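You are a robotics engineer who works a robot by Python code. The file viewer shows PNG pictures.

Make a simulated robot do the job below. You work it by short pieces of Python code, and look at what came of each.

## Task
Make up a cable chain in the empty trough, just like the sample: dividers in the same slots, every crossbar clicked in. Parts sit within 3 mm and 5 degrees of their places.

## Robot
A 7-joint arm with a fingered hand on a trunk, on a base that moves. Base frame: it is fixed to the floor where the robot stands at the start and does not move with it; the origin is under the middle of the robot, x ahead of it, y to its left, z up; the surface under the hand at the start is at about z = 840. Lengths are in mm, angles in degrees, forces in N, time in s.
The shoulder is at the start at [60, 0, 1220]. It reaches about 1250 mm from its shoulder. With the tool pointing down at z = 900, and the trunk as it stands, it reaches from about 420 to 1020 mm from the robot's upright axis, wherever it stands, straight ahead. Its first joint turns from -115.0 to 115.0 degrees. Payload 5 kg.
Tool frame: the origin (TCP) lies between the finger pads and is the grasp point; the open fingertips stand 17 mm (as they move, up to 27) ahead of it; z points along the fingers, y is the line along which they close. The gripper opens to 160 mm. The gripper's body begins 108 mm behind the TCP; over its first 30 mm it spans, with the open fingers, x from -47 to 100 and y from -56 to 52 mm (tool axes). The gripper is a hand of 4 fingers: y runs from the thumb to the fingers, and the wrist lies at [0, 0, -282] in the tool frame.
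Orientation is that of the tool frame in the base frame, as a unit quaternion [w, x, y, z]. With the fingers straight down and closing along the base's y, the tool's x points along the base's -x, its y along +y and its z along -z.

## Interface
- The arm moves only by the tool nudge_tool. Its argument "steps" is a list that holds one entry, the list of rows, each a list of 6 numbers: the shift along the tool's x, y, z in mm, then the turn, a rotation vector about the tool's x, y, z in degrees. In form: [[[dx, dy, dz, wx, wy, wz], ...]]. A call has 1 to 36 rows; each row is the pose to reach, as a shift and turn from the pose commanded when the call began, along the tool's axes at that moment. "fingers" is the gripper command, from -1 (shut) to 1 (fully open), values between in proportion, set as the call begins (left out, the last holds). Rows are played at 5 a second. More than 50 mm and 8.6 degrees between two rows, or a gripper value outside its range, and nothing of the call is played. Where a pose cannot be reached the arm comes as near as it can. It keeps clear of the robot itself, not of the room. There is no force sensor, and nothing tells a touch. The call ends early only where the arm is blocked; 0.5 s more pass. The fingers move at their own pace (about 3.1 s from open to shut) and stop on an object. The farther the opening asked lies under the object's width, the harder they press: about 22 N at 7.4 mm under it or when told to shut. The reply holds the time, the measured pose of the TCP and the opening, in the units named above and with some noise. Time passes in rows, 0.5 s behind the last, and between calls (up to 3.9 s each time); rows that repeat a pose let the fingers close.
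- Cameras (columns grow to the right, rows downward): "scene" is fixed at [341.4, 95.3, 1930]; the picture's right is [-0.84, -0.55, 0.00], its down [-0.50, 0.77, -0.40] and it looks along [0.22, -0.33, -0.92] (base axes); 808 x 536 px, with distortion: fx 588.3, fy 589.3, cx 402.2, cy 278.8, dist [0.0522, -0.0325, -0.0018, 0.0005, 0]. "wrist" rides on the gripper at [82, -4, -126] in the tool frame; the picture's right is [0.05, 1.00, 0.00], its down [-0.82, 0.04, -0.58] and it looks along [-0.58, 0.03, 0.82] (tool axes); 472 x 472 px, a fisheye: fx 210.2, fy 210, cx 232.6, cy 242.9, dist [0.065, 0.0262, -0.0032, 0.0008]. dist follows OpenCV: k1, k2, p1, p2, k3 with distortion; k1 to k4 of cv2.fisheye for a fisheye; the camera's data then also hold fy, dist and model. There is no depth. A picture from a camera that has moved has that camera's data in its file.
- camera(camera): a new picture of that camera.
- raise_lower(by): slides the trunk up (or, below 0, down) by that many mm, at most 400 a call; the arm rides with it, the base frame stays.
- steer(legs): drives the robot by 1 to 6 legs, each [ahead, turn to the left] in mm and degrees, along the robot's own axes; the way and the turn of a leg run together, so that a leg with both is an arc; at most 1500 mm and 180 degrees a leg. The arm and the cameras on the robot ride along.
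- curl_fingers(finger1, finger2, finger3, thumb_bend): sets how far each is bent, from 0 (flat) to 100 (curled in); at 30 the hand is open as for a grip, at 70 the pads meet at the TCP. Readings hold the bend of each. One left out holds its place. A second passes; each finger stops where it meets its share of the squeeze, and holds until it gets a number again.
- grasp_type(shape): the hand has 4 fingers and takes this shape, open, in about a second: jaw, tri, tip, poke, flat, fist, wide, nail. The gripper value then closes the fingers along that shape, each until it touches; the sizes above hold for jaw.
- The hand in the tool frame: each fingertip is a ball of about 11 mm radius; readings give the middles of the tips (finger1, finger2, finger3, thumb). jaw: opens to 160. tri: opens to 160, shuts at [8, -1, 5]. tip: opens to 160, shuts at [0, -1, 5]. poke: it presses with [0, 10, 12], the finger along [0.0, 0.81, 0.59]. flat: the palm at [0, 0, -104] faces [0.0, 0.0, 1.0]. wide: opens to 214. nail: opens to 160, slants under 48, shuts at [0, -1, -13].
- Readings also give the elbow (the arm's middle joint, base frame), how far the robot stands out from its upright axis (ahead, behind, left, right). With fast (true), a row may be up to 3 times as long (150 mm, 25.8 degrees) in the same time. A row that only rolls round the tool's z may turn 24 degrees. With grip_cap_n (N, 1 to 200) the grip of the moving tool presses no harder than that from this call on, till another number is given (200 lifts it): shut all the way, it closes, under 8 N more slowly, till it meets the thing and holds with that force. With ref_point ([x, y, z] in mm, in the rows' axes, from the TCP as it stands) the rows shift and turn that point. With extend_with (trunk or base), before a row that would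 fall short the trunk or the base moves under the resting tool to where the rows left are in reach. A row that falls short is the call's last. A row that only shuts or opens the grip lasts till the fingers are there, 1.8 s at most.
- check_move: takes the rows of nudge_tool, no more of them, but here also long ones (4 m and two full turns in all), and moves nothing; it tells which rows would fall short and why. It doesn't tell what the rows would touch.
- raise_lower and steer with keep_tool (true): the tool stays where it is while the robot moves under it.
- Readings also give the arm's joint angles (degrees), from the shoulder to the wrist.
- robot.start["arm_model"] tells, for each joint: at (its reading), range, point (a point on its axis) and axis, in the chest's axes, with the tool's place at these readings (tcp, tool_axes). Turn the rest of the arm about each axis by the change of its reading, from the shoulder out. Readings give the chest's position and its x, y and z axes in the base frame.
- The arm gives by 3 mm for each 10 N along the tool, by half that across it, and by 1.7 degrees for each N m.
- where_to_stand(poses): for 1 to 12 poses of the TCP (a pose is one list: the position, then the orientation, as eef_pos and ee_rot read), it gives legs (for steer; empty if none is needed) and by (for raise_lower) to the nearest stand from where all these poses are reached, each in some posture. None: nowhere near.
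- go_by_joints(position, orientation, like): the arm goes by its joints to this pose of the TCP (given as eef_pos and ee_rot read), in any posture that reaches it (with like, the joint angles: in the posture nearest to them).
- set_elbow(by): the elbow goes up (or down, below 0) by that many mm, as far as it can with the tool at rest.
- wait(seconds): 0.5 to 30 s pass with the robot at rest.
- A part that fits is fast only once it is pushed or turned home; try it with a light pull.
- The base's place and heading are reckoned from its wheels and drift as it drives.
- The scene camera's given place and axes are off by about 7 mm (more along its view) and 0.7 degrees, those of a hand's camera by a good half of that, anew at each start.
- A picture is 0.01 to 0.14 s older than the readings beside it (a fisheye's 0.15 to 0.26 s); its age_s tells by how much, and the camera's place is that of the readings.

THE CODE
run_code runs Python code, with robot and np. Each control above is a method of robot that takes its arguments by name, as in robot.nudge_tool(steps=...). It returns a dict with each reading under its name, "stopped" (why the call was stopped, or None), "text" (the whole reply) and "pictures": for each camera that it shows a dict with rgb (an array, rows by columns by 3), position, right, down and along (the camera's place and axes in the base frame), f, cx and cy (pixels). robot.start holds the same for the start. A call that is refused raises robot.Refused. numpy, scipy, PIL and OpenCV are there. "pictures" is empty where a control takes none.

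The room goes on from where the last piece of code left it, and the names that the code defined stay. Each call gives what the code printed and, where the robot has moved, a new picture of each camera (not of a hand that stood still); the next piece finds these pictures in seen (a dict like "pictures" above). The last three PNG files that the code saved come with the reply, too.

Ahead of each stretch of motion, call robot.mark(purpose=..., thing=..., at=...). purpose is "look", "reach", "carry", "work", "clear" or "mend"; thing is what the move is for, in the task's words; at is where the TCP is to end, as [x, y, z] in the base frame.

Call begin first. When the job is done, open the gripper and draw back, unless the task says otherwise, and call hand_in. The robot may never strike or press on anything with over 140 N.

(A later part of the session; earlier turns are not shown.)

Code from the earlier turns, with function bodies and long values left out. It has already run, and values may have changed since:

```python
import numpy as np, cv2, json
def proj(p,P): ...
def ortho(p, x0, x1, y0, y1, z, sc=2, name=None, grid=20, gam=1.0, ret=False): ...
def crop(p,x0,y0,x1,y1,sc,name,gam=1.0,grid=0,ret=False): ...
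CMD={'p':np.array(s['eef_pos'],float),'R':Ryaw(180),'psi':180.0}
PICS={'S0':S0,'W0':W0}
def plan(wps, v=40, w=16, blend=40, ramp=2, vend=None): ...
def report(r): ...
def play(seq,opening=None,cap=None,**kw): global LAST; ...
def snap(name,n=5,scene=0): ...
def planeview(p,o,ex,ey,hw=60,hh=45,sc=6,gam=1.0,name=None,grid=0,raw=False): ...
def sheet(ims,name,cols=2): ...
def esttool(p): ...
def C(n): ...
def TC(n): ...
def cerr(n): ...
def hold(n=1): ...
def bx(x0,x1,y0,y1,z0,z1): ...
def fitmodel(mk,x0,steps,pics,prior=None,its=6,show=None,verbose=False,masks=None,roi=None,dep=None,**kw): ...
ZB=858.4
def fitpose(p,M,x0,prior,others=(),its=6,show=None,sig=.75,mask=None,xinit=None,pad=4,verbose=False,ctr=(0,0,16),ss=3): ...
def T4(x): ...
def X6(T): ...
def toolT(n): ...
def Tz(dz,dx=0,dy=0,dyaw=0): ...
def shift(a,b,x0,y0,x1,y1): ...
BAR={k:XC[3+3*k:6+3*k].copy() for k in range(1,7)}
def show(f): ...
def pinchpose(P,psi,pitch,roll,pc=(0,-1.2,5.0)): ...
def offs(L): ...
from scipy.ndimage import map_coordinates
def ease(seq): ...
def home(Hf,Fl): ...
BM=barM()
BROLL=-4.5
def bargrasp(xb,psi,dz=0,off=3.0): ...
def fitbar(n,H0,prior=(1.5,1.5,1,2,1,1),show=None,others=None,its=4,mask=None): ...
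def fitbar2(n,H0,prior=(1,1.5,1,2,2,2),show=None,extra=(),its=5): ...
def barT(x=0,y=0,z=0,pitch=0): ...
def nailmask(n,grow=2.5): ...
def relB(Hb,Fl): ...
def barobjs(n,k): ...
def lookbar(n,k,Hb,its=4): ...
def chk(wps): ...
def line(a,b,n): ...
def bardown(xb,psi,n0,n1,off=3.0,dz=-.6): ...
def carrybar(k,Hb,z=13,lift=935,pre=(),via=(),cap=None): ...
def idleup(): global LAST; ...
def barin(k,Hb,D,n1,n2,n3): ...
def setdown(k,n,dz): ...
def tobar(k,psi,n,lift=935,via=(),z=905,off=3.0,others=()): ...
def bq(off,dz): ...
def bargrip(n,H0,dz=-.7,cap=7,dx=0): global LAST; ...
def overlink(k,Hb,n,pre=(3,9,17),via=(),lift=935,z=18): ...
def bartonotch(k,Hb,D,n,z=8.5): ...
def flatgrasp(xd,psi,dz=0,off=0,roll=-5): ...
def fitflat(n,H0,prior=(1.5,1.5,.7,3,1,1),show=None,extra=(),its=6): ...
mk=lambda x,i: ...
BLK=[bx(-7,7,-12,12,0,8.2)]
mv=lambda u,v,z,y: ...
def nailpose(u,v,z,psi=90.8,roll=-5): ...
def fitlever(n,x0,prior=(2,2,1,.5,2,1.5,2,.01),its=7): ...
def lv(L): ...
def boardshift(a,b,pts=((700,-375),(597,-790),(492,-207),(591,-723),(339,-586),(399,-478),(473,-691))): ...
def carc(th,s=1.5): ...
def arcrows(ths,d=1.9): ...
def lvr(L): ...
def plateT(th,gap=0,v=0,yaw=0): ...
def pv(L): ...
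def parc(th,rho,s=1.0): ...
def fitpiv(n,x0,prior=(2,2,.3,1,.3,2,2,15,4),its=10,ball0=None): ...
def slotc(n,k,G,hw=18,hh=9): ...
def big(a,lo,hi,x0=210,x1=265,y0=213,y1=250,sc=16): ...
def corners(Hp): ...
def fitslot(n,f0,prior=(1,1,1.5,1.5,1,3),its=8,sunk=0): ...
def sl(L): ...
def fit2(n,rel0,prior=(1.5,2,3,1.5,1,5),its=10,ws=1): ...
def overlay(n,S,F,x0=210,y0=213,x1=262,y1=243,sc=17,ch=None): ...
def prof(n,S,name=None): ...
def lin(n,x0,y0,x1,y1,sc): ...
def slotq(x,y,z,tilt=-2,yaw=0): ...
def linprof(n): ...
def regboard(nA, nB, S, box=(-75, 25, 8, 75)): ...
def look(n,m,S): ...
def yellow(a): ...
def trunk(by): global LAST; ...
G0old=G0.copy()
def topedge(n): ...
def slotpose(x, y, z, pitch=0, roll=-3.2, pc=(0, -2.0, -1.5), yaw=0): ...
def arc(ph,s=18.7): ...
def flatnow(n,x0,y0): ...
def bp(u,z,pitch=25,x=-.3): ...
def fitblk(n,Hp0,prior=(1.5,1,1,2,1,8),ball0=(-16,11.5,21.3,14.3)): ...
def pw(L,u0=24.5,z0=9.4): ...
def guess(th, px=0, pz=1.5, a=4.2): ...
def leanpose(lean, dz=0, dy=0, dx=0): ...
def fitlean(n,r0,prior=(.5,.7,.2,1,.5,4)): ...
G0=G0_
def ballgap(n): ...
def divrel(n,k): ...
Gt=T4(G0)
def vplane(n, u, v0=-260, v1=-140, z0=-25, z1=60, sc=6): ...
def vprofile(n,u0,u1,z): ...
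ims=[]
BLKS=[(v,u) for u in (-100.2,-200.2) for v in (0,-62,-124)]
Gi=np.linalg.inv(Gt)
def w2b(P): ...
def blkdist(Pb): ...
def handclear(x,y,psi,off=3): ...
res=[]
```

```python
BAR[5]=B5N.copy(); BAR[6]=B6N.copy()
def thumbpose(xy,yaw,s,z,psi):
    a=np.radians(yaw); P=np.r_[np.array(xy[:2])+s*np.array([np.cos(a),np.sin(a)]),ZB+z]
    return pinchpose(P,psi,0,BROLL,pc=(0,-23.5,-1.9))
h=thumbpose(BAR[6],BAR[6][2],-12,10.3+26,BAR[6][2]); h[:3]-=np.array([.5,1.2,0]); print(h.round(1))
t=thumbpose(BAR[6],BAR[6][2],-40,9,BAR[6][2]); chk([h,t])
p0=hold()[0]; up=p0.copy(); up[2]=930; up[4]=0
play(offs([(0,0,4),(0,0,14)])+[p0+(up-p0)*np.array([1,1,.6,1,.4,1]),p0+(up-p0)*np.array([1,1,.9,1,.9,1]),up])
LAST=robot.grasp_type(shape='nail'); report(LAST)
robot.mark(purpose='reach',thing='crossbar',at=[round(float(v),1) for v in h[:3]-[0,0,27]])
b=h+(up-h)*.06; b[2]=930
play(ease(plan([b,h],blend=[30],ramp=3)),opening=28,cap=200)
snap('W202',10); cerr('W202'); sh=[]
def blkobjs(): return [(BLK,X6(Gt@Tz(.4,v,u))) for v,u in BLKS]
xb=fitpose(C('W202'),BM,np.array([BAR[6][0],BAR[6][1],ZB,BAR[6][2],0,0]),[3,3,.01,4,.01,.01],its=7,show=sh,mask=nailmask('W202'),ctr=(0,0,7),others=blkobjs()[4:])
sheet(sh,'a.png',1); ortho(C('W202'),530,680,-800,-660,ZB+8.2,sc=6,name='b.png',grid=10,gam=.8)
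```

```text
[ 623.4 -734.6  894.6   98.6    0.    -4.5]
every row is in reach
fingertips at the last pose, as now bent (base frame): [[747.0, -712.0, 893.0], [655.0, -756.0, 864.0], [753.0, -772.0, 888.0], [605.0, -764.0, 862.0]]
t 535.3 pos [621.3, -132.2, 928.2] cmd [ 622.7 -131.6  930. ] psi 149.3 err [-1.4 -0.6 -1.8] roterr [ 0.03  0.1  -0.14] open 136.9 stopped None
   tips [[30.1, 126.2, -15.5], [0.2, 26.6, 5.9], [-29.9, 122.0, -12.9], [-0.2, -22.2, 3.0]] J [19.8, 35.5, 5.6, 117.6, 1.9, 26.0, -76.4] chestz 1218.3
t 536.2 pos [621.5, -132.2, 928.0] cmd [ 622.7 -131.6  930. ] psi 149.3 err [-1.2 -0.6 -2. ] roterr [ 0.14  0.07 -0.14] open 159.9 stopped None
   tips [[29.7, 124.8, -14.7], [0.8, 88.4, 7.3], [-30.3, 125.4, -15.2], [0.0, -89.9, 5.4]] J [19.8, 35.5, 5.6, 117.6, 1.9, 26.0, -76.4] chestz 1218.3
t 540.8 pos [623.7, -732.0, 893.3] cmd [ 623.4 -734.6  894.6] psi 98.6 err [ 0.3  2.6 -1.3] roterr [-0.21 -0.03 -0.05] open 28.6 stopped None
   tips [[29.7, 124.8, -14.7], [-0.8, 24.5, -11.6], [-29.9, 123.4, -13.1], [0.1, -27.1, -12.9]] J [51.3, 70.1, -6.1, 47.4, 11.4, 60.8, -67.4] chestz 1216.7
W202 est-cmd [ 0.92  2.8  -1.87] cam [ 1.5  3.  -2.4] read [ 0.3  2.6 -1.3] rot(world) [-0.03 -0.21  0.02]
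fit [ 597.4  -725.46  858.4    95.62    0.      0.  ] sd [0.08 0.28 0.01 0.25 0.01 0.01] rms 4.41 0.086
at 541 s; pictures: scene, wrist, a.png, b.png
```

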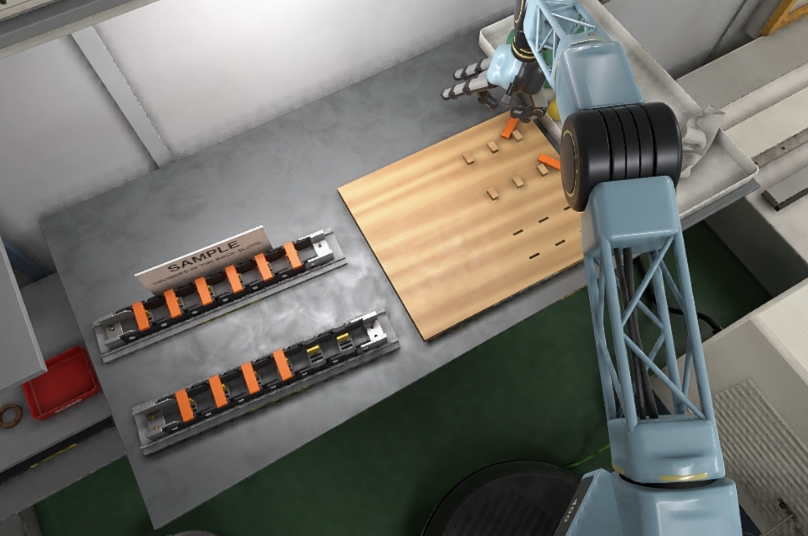

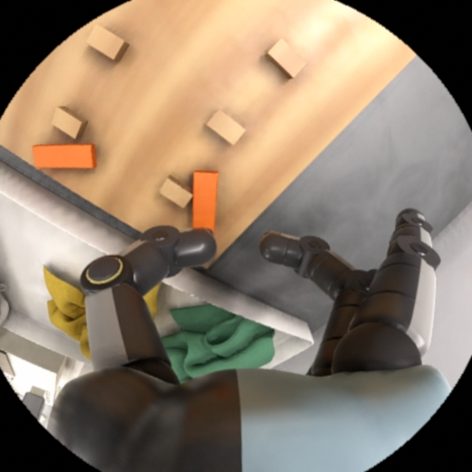

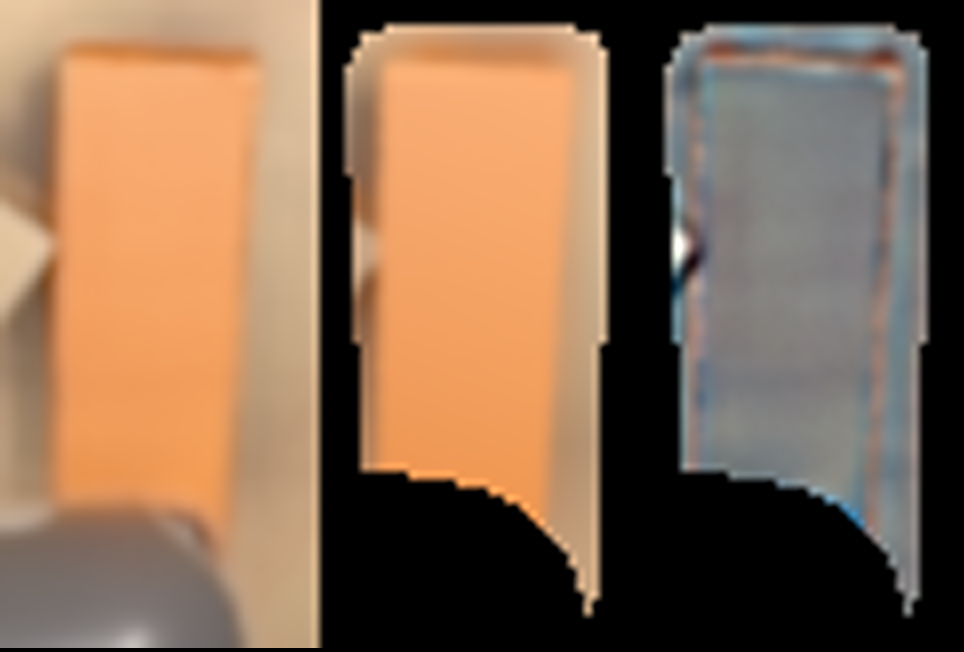

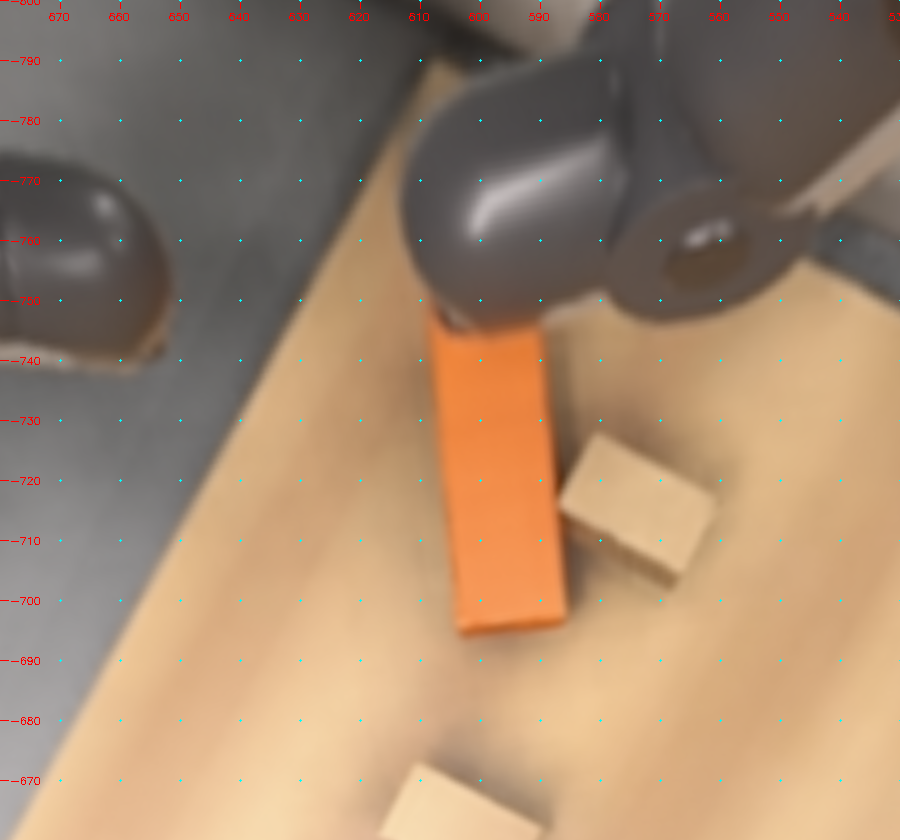

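```python
BGR=[bx(v-7,v+7,u-12,u+12,0,8.2) for v,u in BLKS]
def fitblocks(n,idx,others=()):
    Ti=np.linalg.inv(toolT(n)); sh=[]; M=[BGR[i] for i in idx]; ot=[(m,X6(Ti@T4(x))) for m,x in others]
    g,sd,rms=fitmodel(lambda x,i:[(M,X6(Ti@Gt@T4(x)))]+ot,np.array([0,0,.4,0,0,0.]),[.4,.4,.6,.3,.4,.4],[TC(n)],prior=[2,2,2,1,.25,.25],its=6,show=sh,sig=.75,masks=[nailmask(n)],roi=lambda x,i:[(M,X6(Ti@Gt@T4(x)))])
    print(n,'blocks rel. expected',g.round(2),sd.round(2),rms); sheet(sh,'a.png',1); return g
gb=fitblocks('W202',(1,2,3,4,5),[(BM,xb),(BM,np.r_[BAR[5][:2],ZB,BAR[5][2],0,0])])
x5=fitpose(C('W202'),BM,np.r_[BAR[5][:2],ZB,BAR[5][2],0,0],[3,3,.01,4,.01,.01],its=7,mask=nailmask('W202'),ctr=(0,0,7),others=blkobjs()[2:3])
```

```text
W202 blocks rel. expected [-0.24  0.87  1.33  0.03  0.02  0.1 ] [0.06 0.05 0.23 0.03 0.08 0.07] [3.67]
fit [ 479.41 -693.86  858.4     2.38    0.     -0.  ] sd [0.12 0.08 0.01 0.21 0.01 0.01] rms 3.02 0.051
at 541 s; pictures: a.png
```

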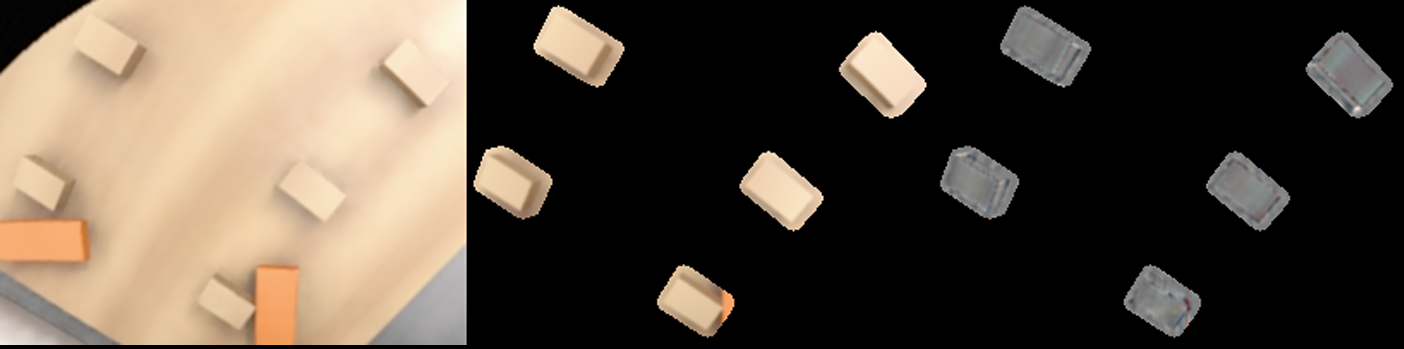

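```python
BAR[5]=np.r_[x5[:2],x5[3]]
e=esttool(PICS['W202'])[0]-CMD['p']; e[2]=-2.3
q=thumbpose(xb,xb[3],-12,10.3-1.0,97.); q[:3]-=e; print(q.round(1))
q0=hold()[0]
play([q0+(q-q0)*np.array([a,a,b,a,a,a]) for a,b in ((.4,.2),(.85,.55),(1,.82),(1,.95),(1,1),(1,1),(1,1))])
snap('W203',10); cerr('W203')
gb=fitblocks('W203',(2,4,5),[(BM,xb),(BM,np.r_[BAR[5][:2],ZB,BAR[5][2],0,0])])
print('thumb shift',shift(PICS['W202'],PICS['W203'],170,236,205,258),'finger',shift(PICS['W202'],PICS['W203'],266,240,300,258))
sheet([crop(C(n),130,160,310,290,5,None,gam=.7,ret=True,grid=10) for n in ('W202','W203')],'b.png',2)
```

```text
[ 621.1 -737.3  869.9   97.     0.    -4.5]
t 542.4 pos [620.7, -736.2, 869.6] cmd [ 621.1 -737.3  869.9] psi 97.0 err [-0.4  1.1 -0.3] roterr [-0.29 -0.04 -0.14] open 28.5 stopped None
   tips [[29.7, 124.8, -14.7], [-0.8, 24.5, -11.6], [-29.9, 123.4, -13.1], [0.1, -27.1, -12.9]] J [51.6, 72.1, -6.2, 46.3, 11.6, 59.8, -66.2] chestz 1216.7
W203 est-cmd [ 0.18  1.35 -0.67] cam [ 0.7  1.6 -1. ] read [-0.4  1.1 -0.3] rot(world) [-0.07 -0.27  0.11]
W203 blocks rel. expected [-0.75  0.94  1.41 -0.1   0.4   0.36] [0.08 0.07 0.33 0.03 0.15 0.1 ] [4.48]
thumb shift [-0.02  0.15] finger [-0.    0.18]
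at 542 s; pictures: scene, wrist, a.png, b.png
```

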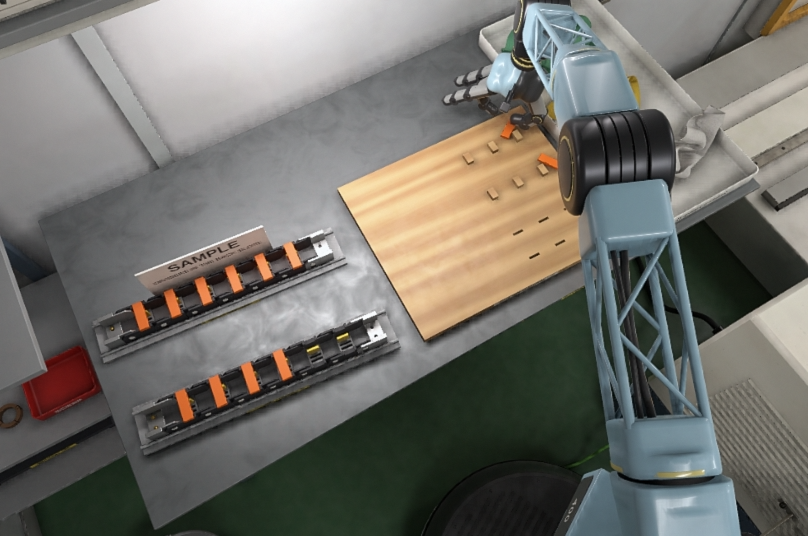

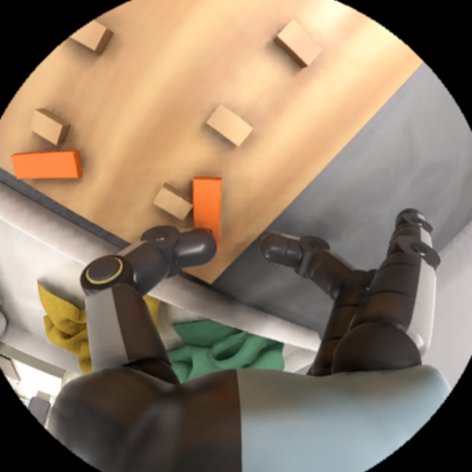

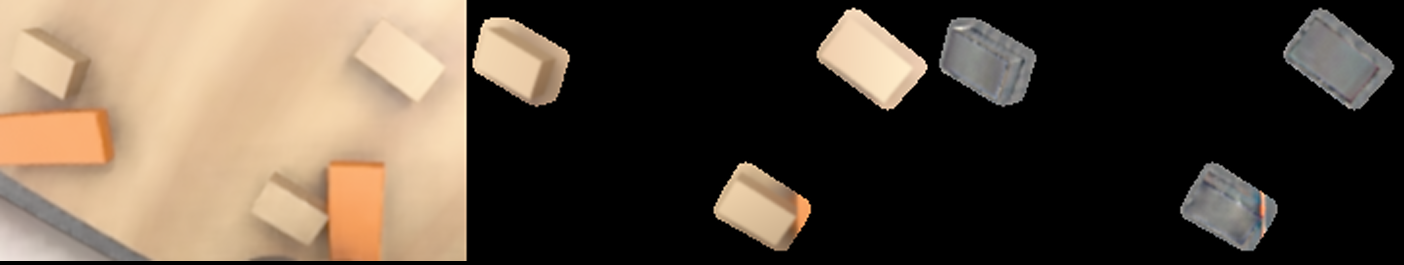

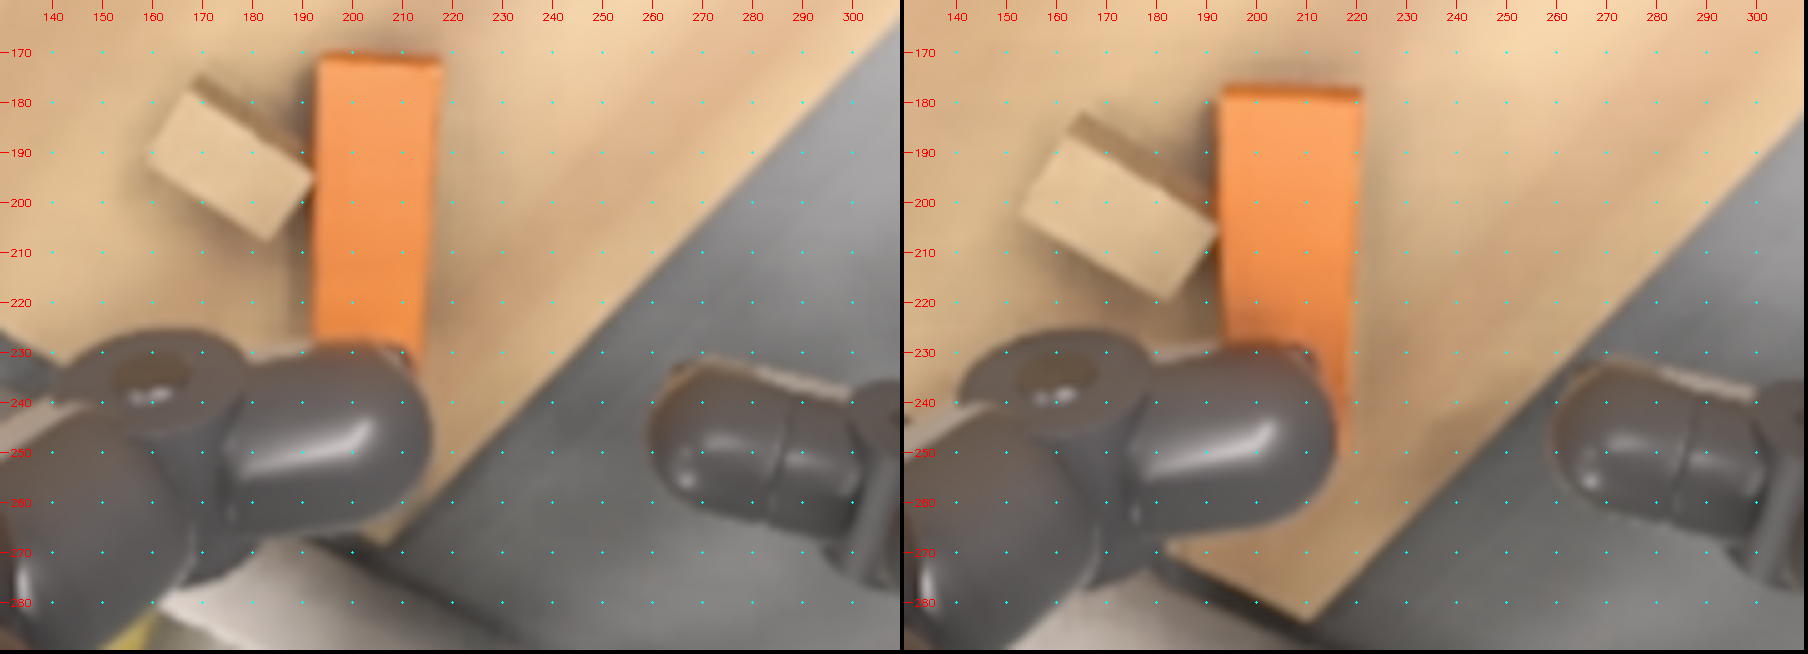

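```python
a=np.radians(xb[3]+1.5); AX=-np.array([np.cos(a),np.sin(a),0])
robot.mark(purpose='work',thing='crossbar',at=[round(float(v),1) for v in CMD['p']+24*AX])
Q4=hold()[0].copy()
def dr(L): return [Q4+np.r_[AX*d+[0,0,z],0,0,0] for d,z in L]
play(dr([(0,-1),(0,-1.6),(1.5,-1.6),(4.5,-1.6),(7,-1.6),(8,-1.6),(8,-1.6)]))
snap('W204',8); cerr('W204')
print('thumb shift',shift(PICS['W203'],PICS['W204'],170,236,205,258),'bar',shift(PICS['W203'],PICS['W204'],195,170,225,190))
sheet([crop(C(n),130,150,310,290,5,None,gam=.7,ret=True,grid=10) for n in ('W203','W204')],'b.png',2)
```

```text
t 543.9 pos [622.4, -744.4, 869.9] cmd [ 622.1 -745.3  868.3] psi 97.0 err [0.3 0.9 1.6] roterr [ 0.03 -0.02 -0.14] open 28.6 stopped None
   tips [[29.7, 124.8, -14.7], [-0.8, 24.5, -11.6], [-29.9, 123.4, -13.1], [-0.4, -26.5, -13.8]] J [51.9, 73.5, -6.3, 43.3, 11.5, 61.4, -66.0] chestz 1216.8
W204 est-cmd [1.02 1.81 1.31] cam [1.7 2.7 1.1] read [0.3 0.9 1.6] rot(world) [-0.12 -0.04  0.13]
thumb shift [ 0.49 -0.3 ] bar [-2.26 -0.32]
at 544 s; pictures: scene, wrist, b.png
```

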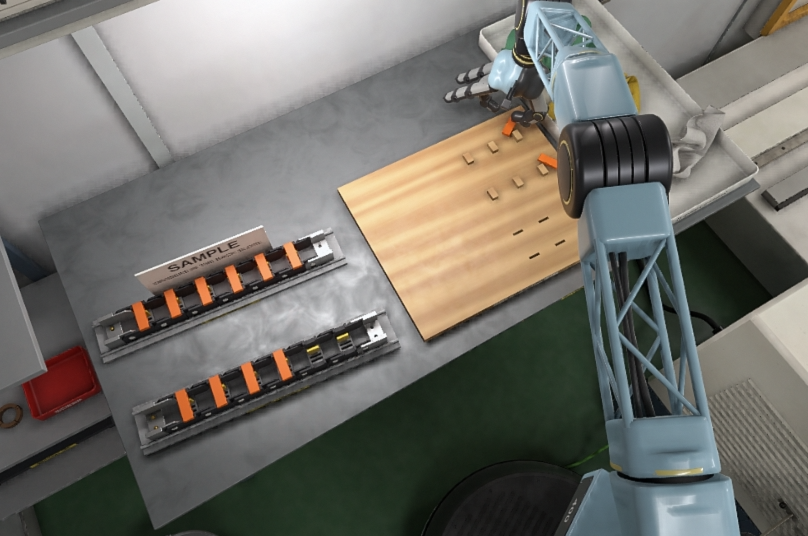

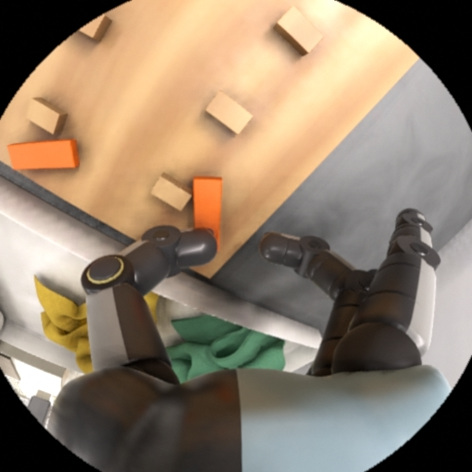

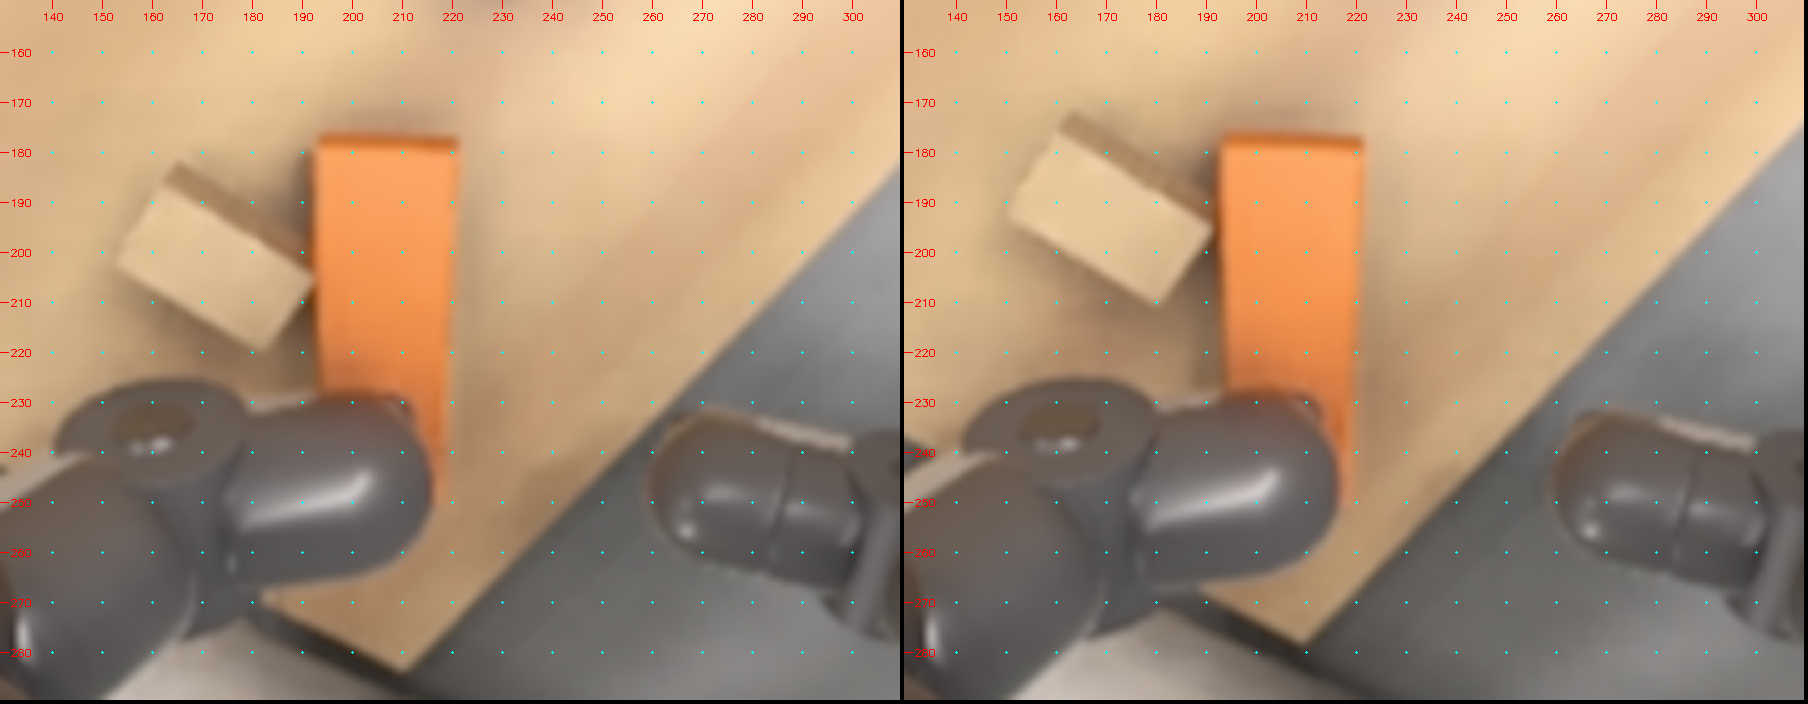

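```python
play(dr([(10,-1.3),(15,-1.2),(20,-1.2),(23,-1.2),(24,-1.2)]))
xe=xb.copy(); xe[:3]+=24*AX; xe[3]+=.8
g=bargrasp(xe,xe[3],0,3.0); robot.mark(purpose='reach',thing='crossbar',at=[round(float(v),1) for v in g[:3]])
h=g.copy(); h[2]=877; h[:3]-=np.array([.6,1.8,0]); p0=hold()[0]
play([p0+[0,0,4,0,0,0]]+[p0+(h-p0)*np.array([a,a,0,a,a,a])+[0,0,z,0,0,0] for a,z in ((.12,8),(.45,10),(.8,10),(.97,8.5),(1,8.3),(1,8.3))])
snap('W205',10); cerr('W205'); sh=[]
xb=fitpose(C('W205'),BM,xe,[3,3,.01,4,.01,.01],its=7,show=sh,mask=nailmask('W205'),ctr=(0,0,7),others=blkobjs()[4:])
print(np.round(handclear(xb[0],xb[1],xb[3]),1))
gb=fitblocks('W205',(2,4,5),[(BM,xb),(BM,np.r_[BAR[5][:2],ZB,BAR[5][2],0,0])]); sheet(sh,'b.png',1)
```

```text
t 545.2 pos [625.3, -761.6, 869.6] cmd [ 624.  -761.1  868.7] psi 97.0 err [ 1.3 -0.5  0.9] roterr [ 0.04 -0.02 -0.22] open 28.6 stopped None
   tips [[29.7, 124.8, -14.7], [-0.8, 24.5, -11.6], [-29.9, 123.4, -13.1], [-0.2, -26.3, -14.6]] J [52.7, 76.6, -6.4, 36.6, 11.2, 65.0, -65.8] chestz 1216.7
t 546.8 pos [600.9, -745.8, 875.3] cmd [ 599.8 -748.1  877. ] psi 96.4 err [ 1.1  2.3 -1.7] roterr [-0.13 -0.01 -0.15] open 28.6 stopped None
   tips [[29.7, 124.8, -14.7], [-0.8, 24.5, -11.6], [-29.9, 123.4, -13.1], [-0.2, -26.3, -14.6]] J [52.9, 70.9, -6.1, 48.0, 11.4, 59.4, -67.1] chestz 1216.7
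W205 est-cmd [ 1.1   2.89 -1.08] cam [ 1.   3.5 -0.4] read [ 1.1  2.3 -1.7] rot(world) [-0.06 -0.07  0.17]
fit [ 599.   -747.26  858.4    94.97    0.      0.  ] sd [0.09 0.11 0.01 0.26 0.01 0.01] rms 5.43 0.16
[ 5.2 30.4 86.1 20.6]
W205 blocks rel. expected [ 0.6   1.61  2.13 -0.01  0.2   0.24] [0.05 0.05 0.31 0.02 0.15 0.09] [3.7]
at 547 s; pictures: scene, wrist, a.png, b.png
```

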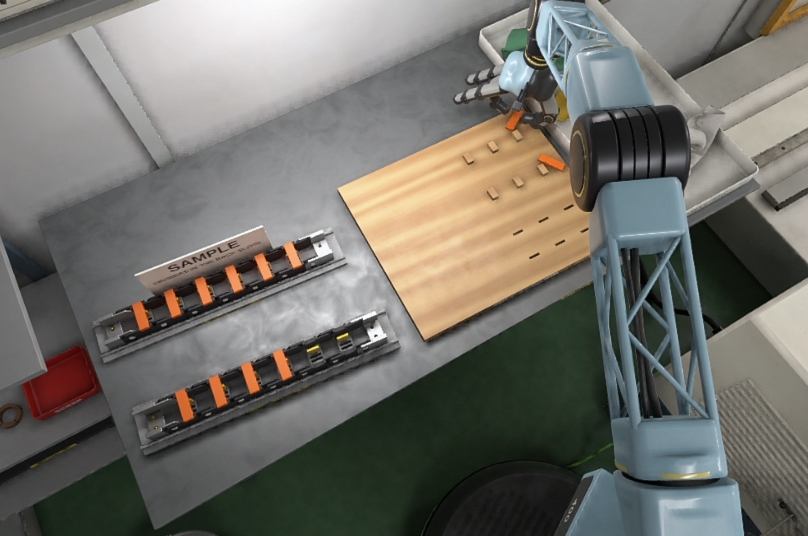

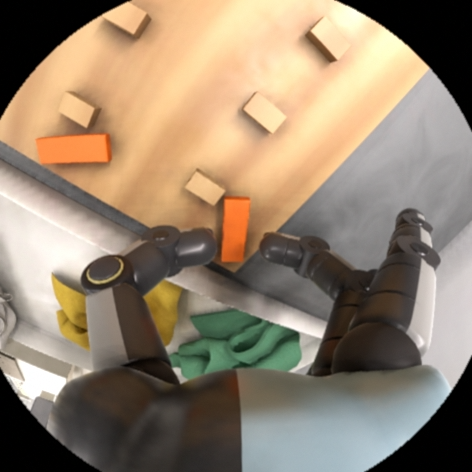

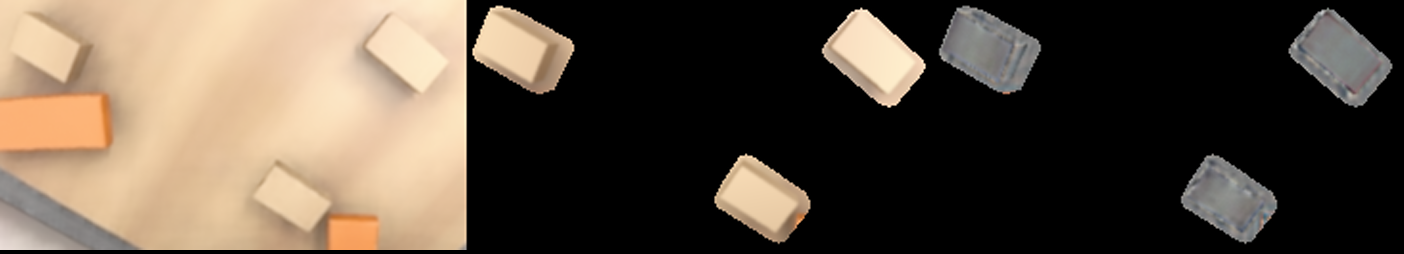

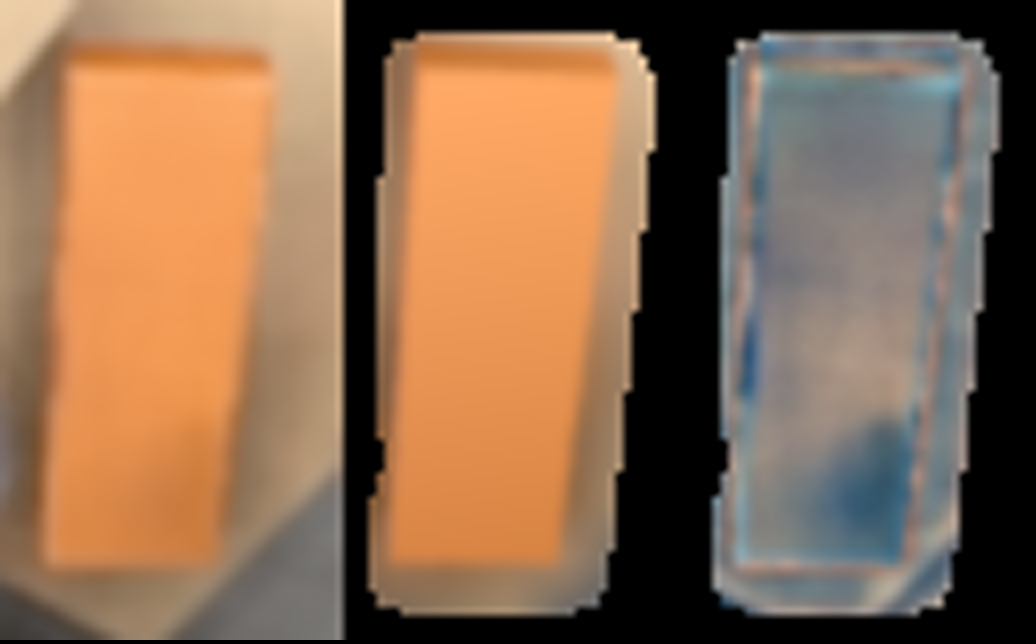

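```python
H=bardown(xb,xb[3],'W205','W206',off=2.5,dz=0)
print([(n,PICS[n]['cmd']['p'][2].round(1)) for n in PICS if n[0]=='W' and 'cmd' in PICS[n] and 100<int(n[1:].rstrip('abcd'))<140 and PICS[n]['cmd']['p'][2]<862])
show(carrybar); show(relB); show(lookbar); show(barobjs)
```

```text
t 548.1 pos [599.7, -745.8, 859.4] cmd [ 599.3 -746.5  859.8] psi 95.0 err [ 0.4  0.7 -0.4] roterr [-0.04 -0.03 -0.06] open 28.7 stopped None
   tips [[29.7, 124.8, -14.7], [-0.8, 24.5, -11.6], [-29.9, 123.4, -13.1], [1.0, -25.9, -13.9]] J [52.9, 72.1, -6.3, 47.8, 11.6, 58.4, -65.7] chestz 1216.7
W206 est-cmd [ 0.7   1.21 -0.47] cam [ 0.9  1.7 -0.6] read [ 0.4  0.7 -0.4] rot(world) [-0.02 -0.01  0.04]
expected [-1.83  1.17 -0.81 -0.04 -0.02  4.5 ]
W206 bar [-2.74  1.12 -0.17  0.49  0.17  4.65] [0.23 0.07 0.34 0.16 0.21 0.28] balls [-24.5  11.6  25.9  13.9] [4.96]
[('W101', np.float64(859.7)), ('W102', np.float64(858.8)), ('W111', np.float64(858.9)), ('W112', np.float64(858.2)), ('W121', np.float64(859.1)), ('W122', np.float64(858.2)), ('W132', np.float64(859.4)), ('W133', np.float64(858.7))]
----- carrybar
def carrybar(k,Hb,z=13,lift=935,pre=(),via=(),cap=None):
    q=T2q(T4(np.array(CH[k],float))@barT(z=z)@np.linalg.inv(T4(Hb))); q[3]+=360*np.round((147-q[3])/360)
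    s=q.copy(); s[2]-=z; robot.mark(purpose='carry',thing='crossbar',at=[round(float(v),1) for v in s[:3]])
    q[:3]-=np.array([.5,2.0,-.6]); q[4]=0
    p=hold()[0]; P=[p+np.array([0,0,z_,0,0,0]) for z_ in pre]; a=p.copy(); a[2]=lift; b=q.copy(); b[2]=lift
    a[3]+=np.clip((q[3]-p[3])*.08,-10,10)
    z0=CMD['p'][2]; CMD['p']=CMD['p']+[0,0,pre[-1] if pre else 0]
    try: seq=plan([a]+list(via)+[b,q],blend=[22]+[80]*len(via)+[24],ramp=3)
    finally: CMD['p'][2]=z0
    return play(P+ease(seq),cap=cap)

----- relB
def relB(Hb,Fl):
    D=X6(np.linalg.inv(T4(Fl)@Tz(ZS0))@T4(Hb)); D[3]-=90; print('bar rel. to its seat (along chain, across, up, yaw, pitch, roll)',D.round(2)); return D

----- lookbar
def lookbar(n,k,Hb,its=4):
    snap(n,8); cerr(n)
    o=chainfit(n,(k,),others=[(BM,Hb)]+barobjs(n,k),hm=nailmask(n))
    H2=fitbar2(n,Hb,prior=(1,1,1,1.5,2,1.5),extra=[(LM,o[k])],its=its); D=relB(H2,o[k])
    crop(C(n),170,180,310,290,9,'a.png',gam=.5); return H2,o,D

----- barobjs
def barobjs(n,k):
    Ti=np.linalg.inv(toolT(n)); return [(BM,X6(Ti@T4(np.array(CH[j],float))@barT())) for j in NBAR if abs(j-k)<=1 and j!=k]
at 548 s; pictures: scene, wrist, a.png
```

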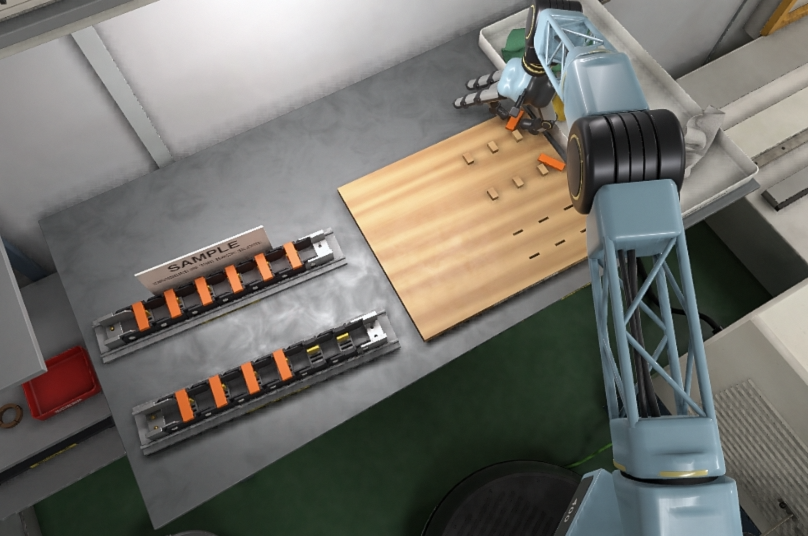

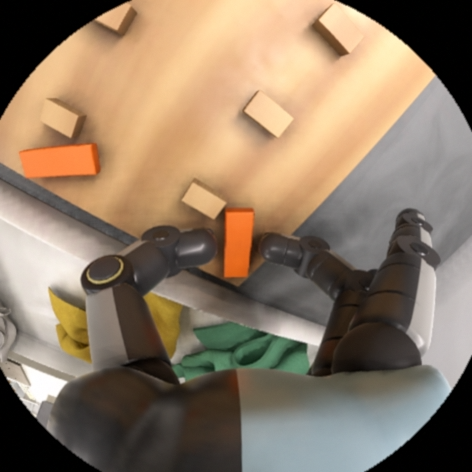

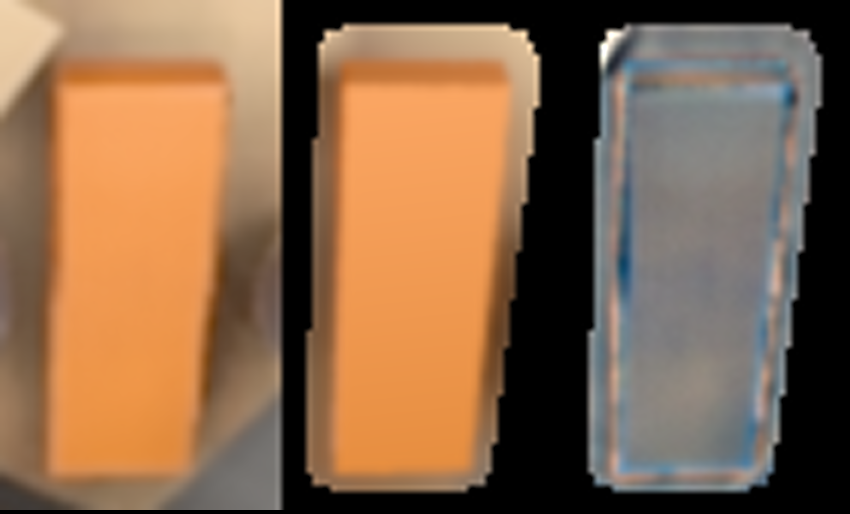

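```python
Hb=bargrip('W207',np.array([-3.0,3.4,0,0,-.1,5.8]),dz=-.9)
sheet([crop(C(n),180,190,310,290,6.5,None,gam=.7,ret=True) for n in ('W207','W133')],'b.png',2)
```

```text
t 550.0 pos [599.2, -745.1, 857.6] cmd [ 599.3 -746.5  858.9] psi 95.0 err [-0.1  1.4 -1.3] roterr [-0.13  0.04 -0.05] open 12.4 stopped None
   tips [[29.9, 105.2, 0.0], [0.3, 14.8, -12.2], [-29.1, 106.1, 0.4], [0.4, -20.7, -13.6]] J [52.9, 71.9, -6.3, 48.1, 11.7, 58.2, -65.8] chestz 1216.7
[19.0, 73.0, 18.0, 57.0]
[11.0, 73.0, 10.0, 57.0] [[30.1, 113.3, -5.8], [0.3, 14.8, -12.2], [-29.7, 113.4, -4.8], [0.6, -20.4, -14.1]]
W207 bar [-2.45  3.27  1.02  0.44  0.37  6.4 ] [0.25 0.13 0.31 0.17 0.32 0.81] balls [-14.6  13.5  19.3  14.6] [8.79]
at 551 s; pictures: scene, wrist, a.png, b.png
```

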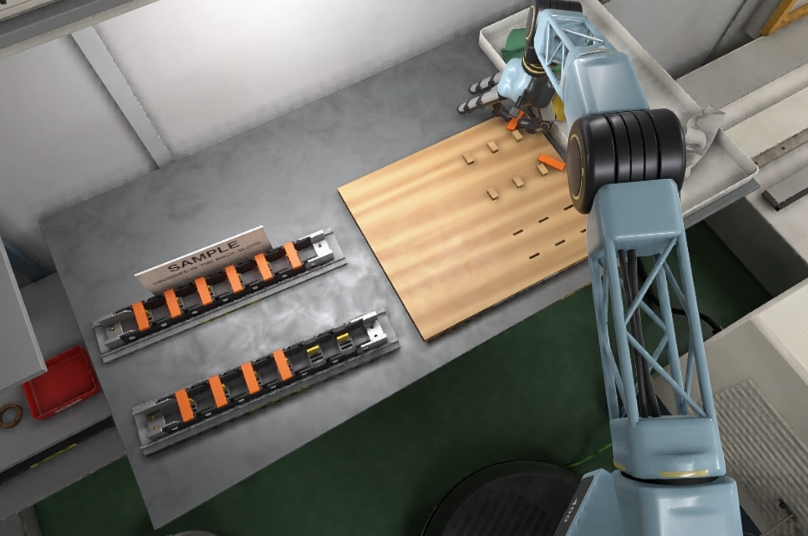

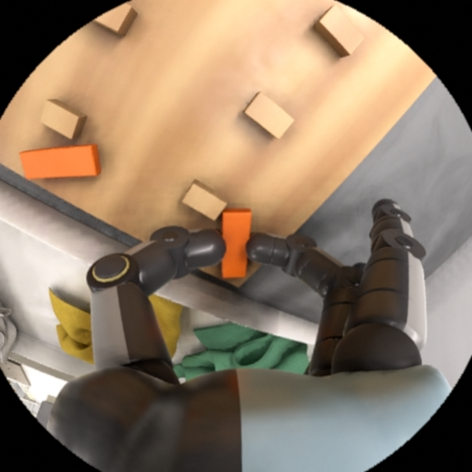

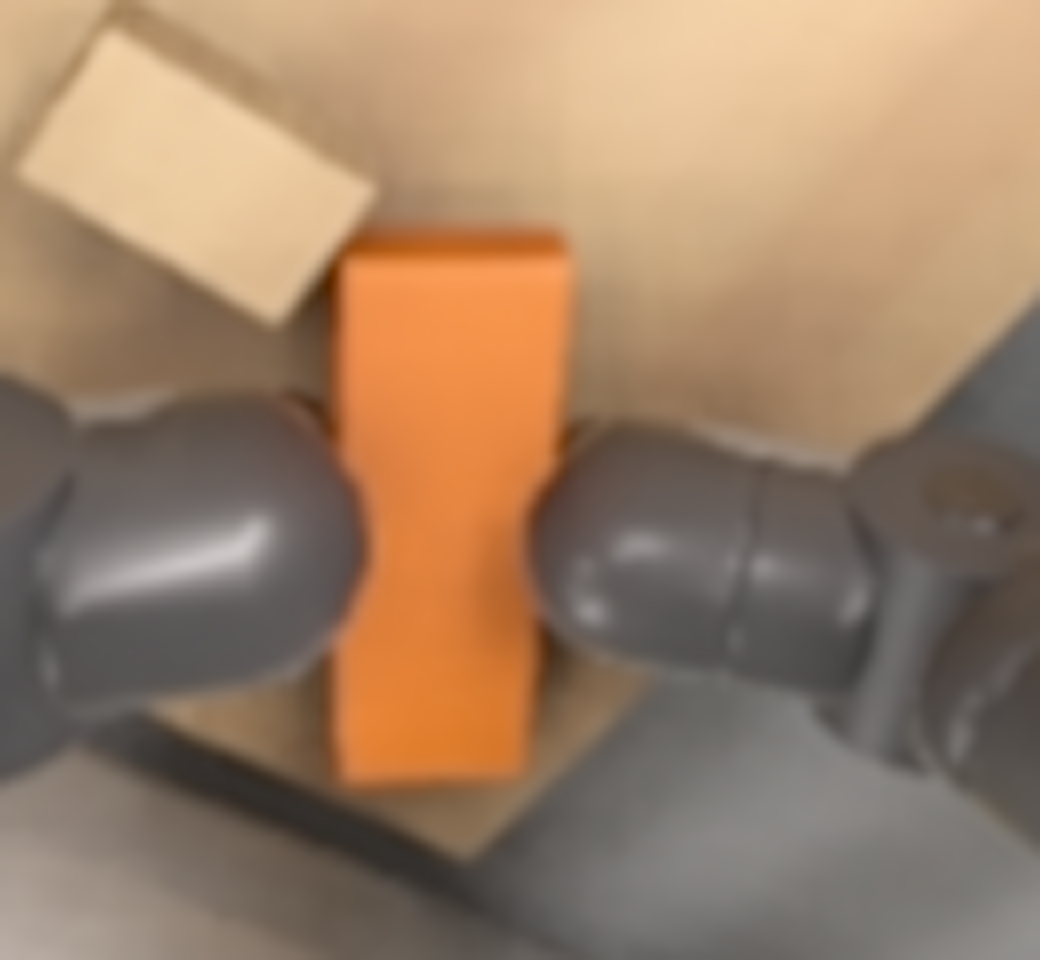

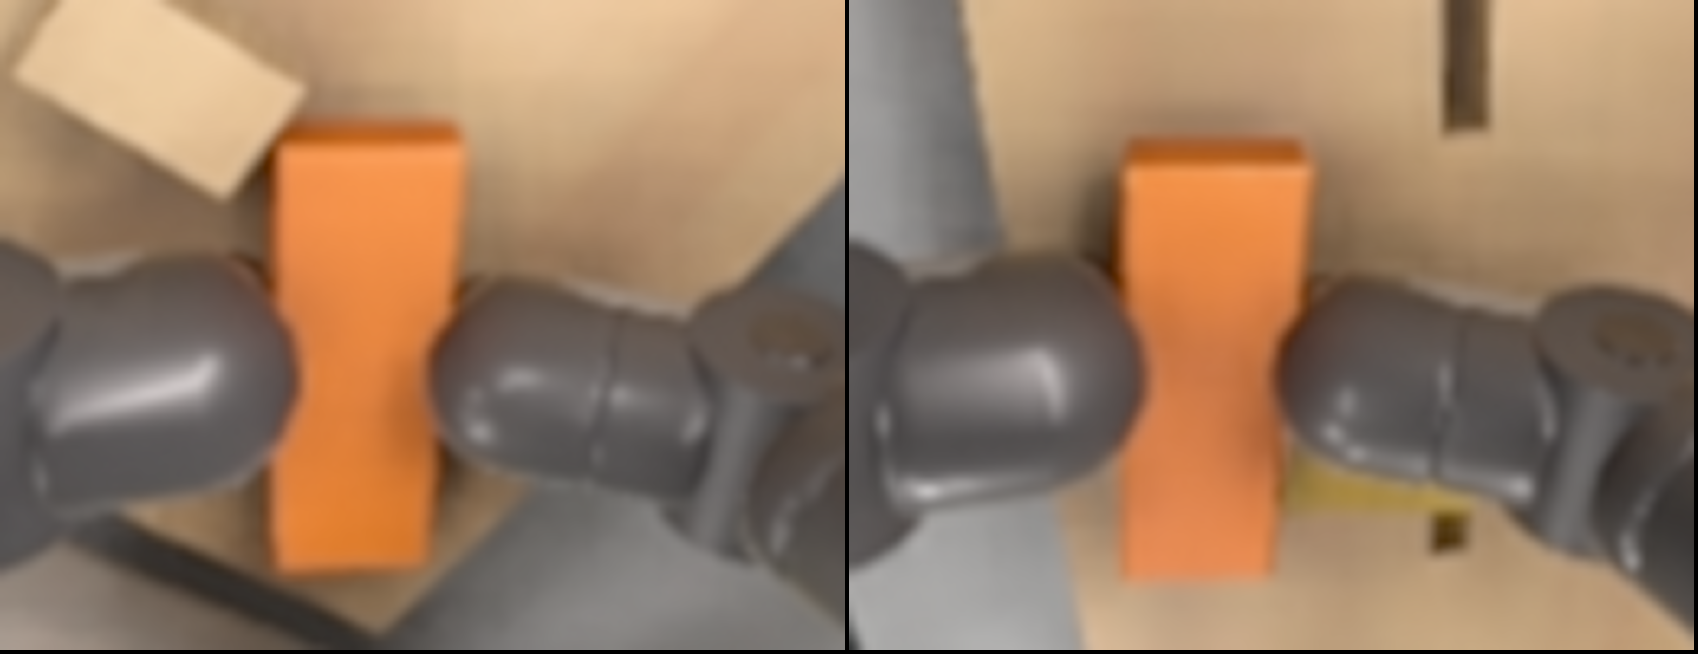

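```python
Hb,o,D=overlink(5,Hb,'W208')
```

```text
t 556.9 pos [650.4, -71.4, 889.2] cmd [650.  -72.3 891.4] psi 146.6 err [ 0.4  0.9 -2.2] roterr [0.03 0.35 0.04] open 122.0 stopped None
   tips [[30.1, 113.3, -5.8], [0.3, 14.8, -12.2], [-30.6, 112.8, -5.4], [-0.3, -20.6, -15.3]] J [15.7, 40.2, 7.3, 115.8, 3.5, 21.9, -70.0] chestz 1217.9
[10.0, 73.0, 10.0, 57.0]
557.8 {'finger1': 0} [10.0, 73.0, 10.0, 57.0] [[30.1, 113.3, -5.8], [0.3, 14.8, -12.2], [-30.6, 112.8, -5.4], [-0.3, -20.6, -15.3]]
558.7 {'finger1': 0} [10.0, 73.0, 10.0, 57.0] [[30.1, 113.3, -5.8], [0.3, 14.8, -12.2], [-30.6, 112.8, -5.4], [-0.3, -20.6, -15.3]]
W208 est-cmd [ 0.03  1.38 -1.82] cam [-0.3  2.  -1.4] read [ 0.4  0.7 -2.2] rot(world) [ 0.12  0.23 -0.05]
W208 common shift [-1.01  1.9  -0.22] [13.91]
fit [ -3.4    8.94 -38.12 -89.46   6.44  -0.17] sd [0.21 0.13 0.42 0.13 0.18 0.16] rms 5.94 0.132
   link 5 rel. to common [-0.21  0.29  0.24  0.08  0.07  0.03]
W208 bar [-3.03  3.19  0.12  0.92 -1.64  7.26] [0.19 0.1  0.23 0.12 0.32 0.64] balls [-15.   13.2  19.3  15.3] [6.77]
bar rel. to its seat (along chain, across, up, yaw, pitch, roll) [ 1.43  0.2  16.09  0.56 -1.76  0.82]
at 559 s; pictures: scene, wrist, a.png
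```

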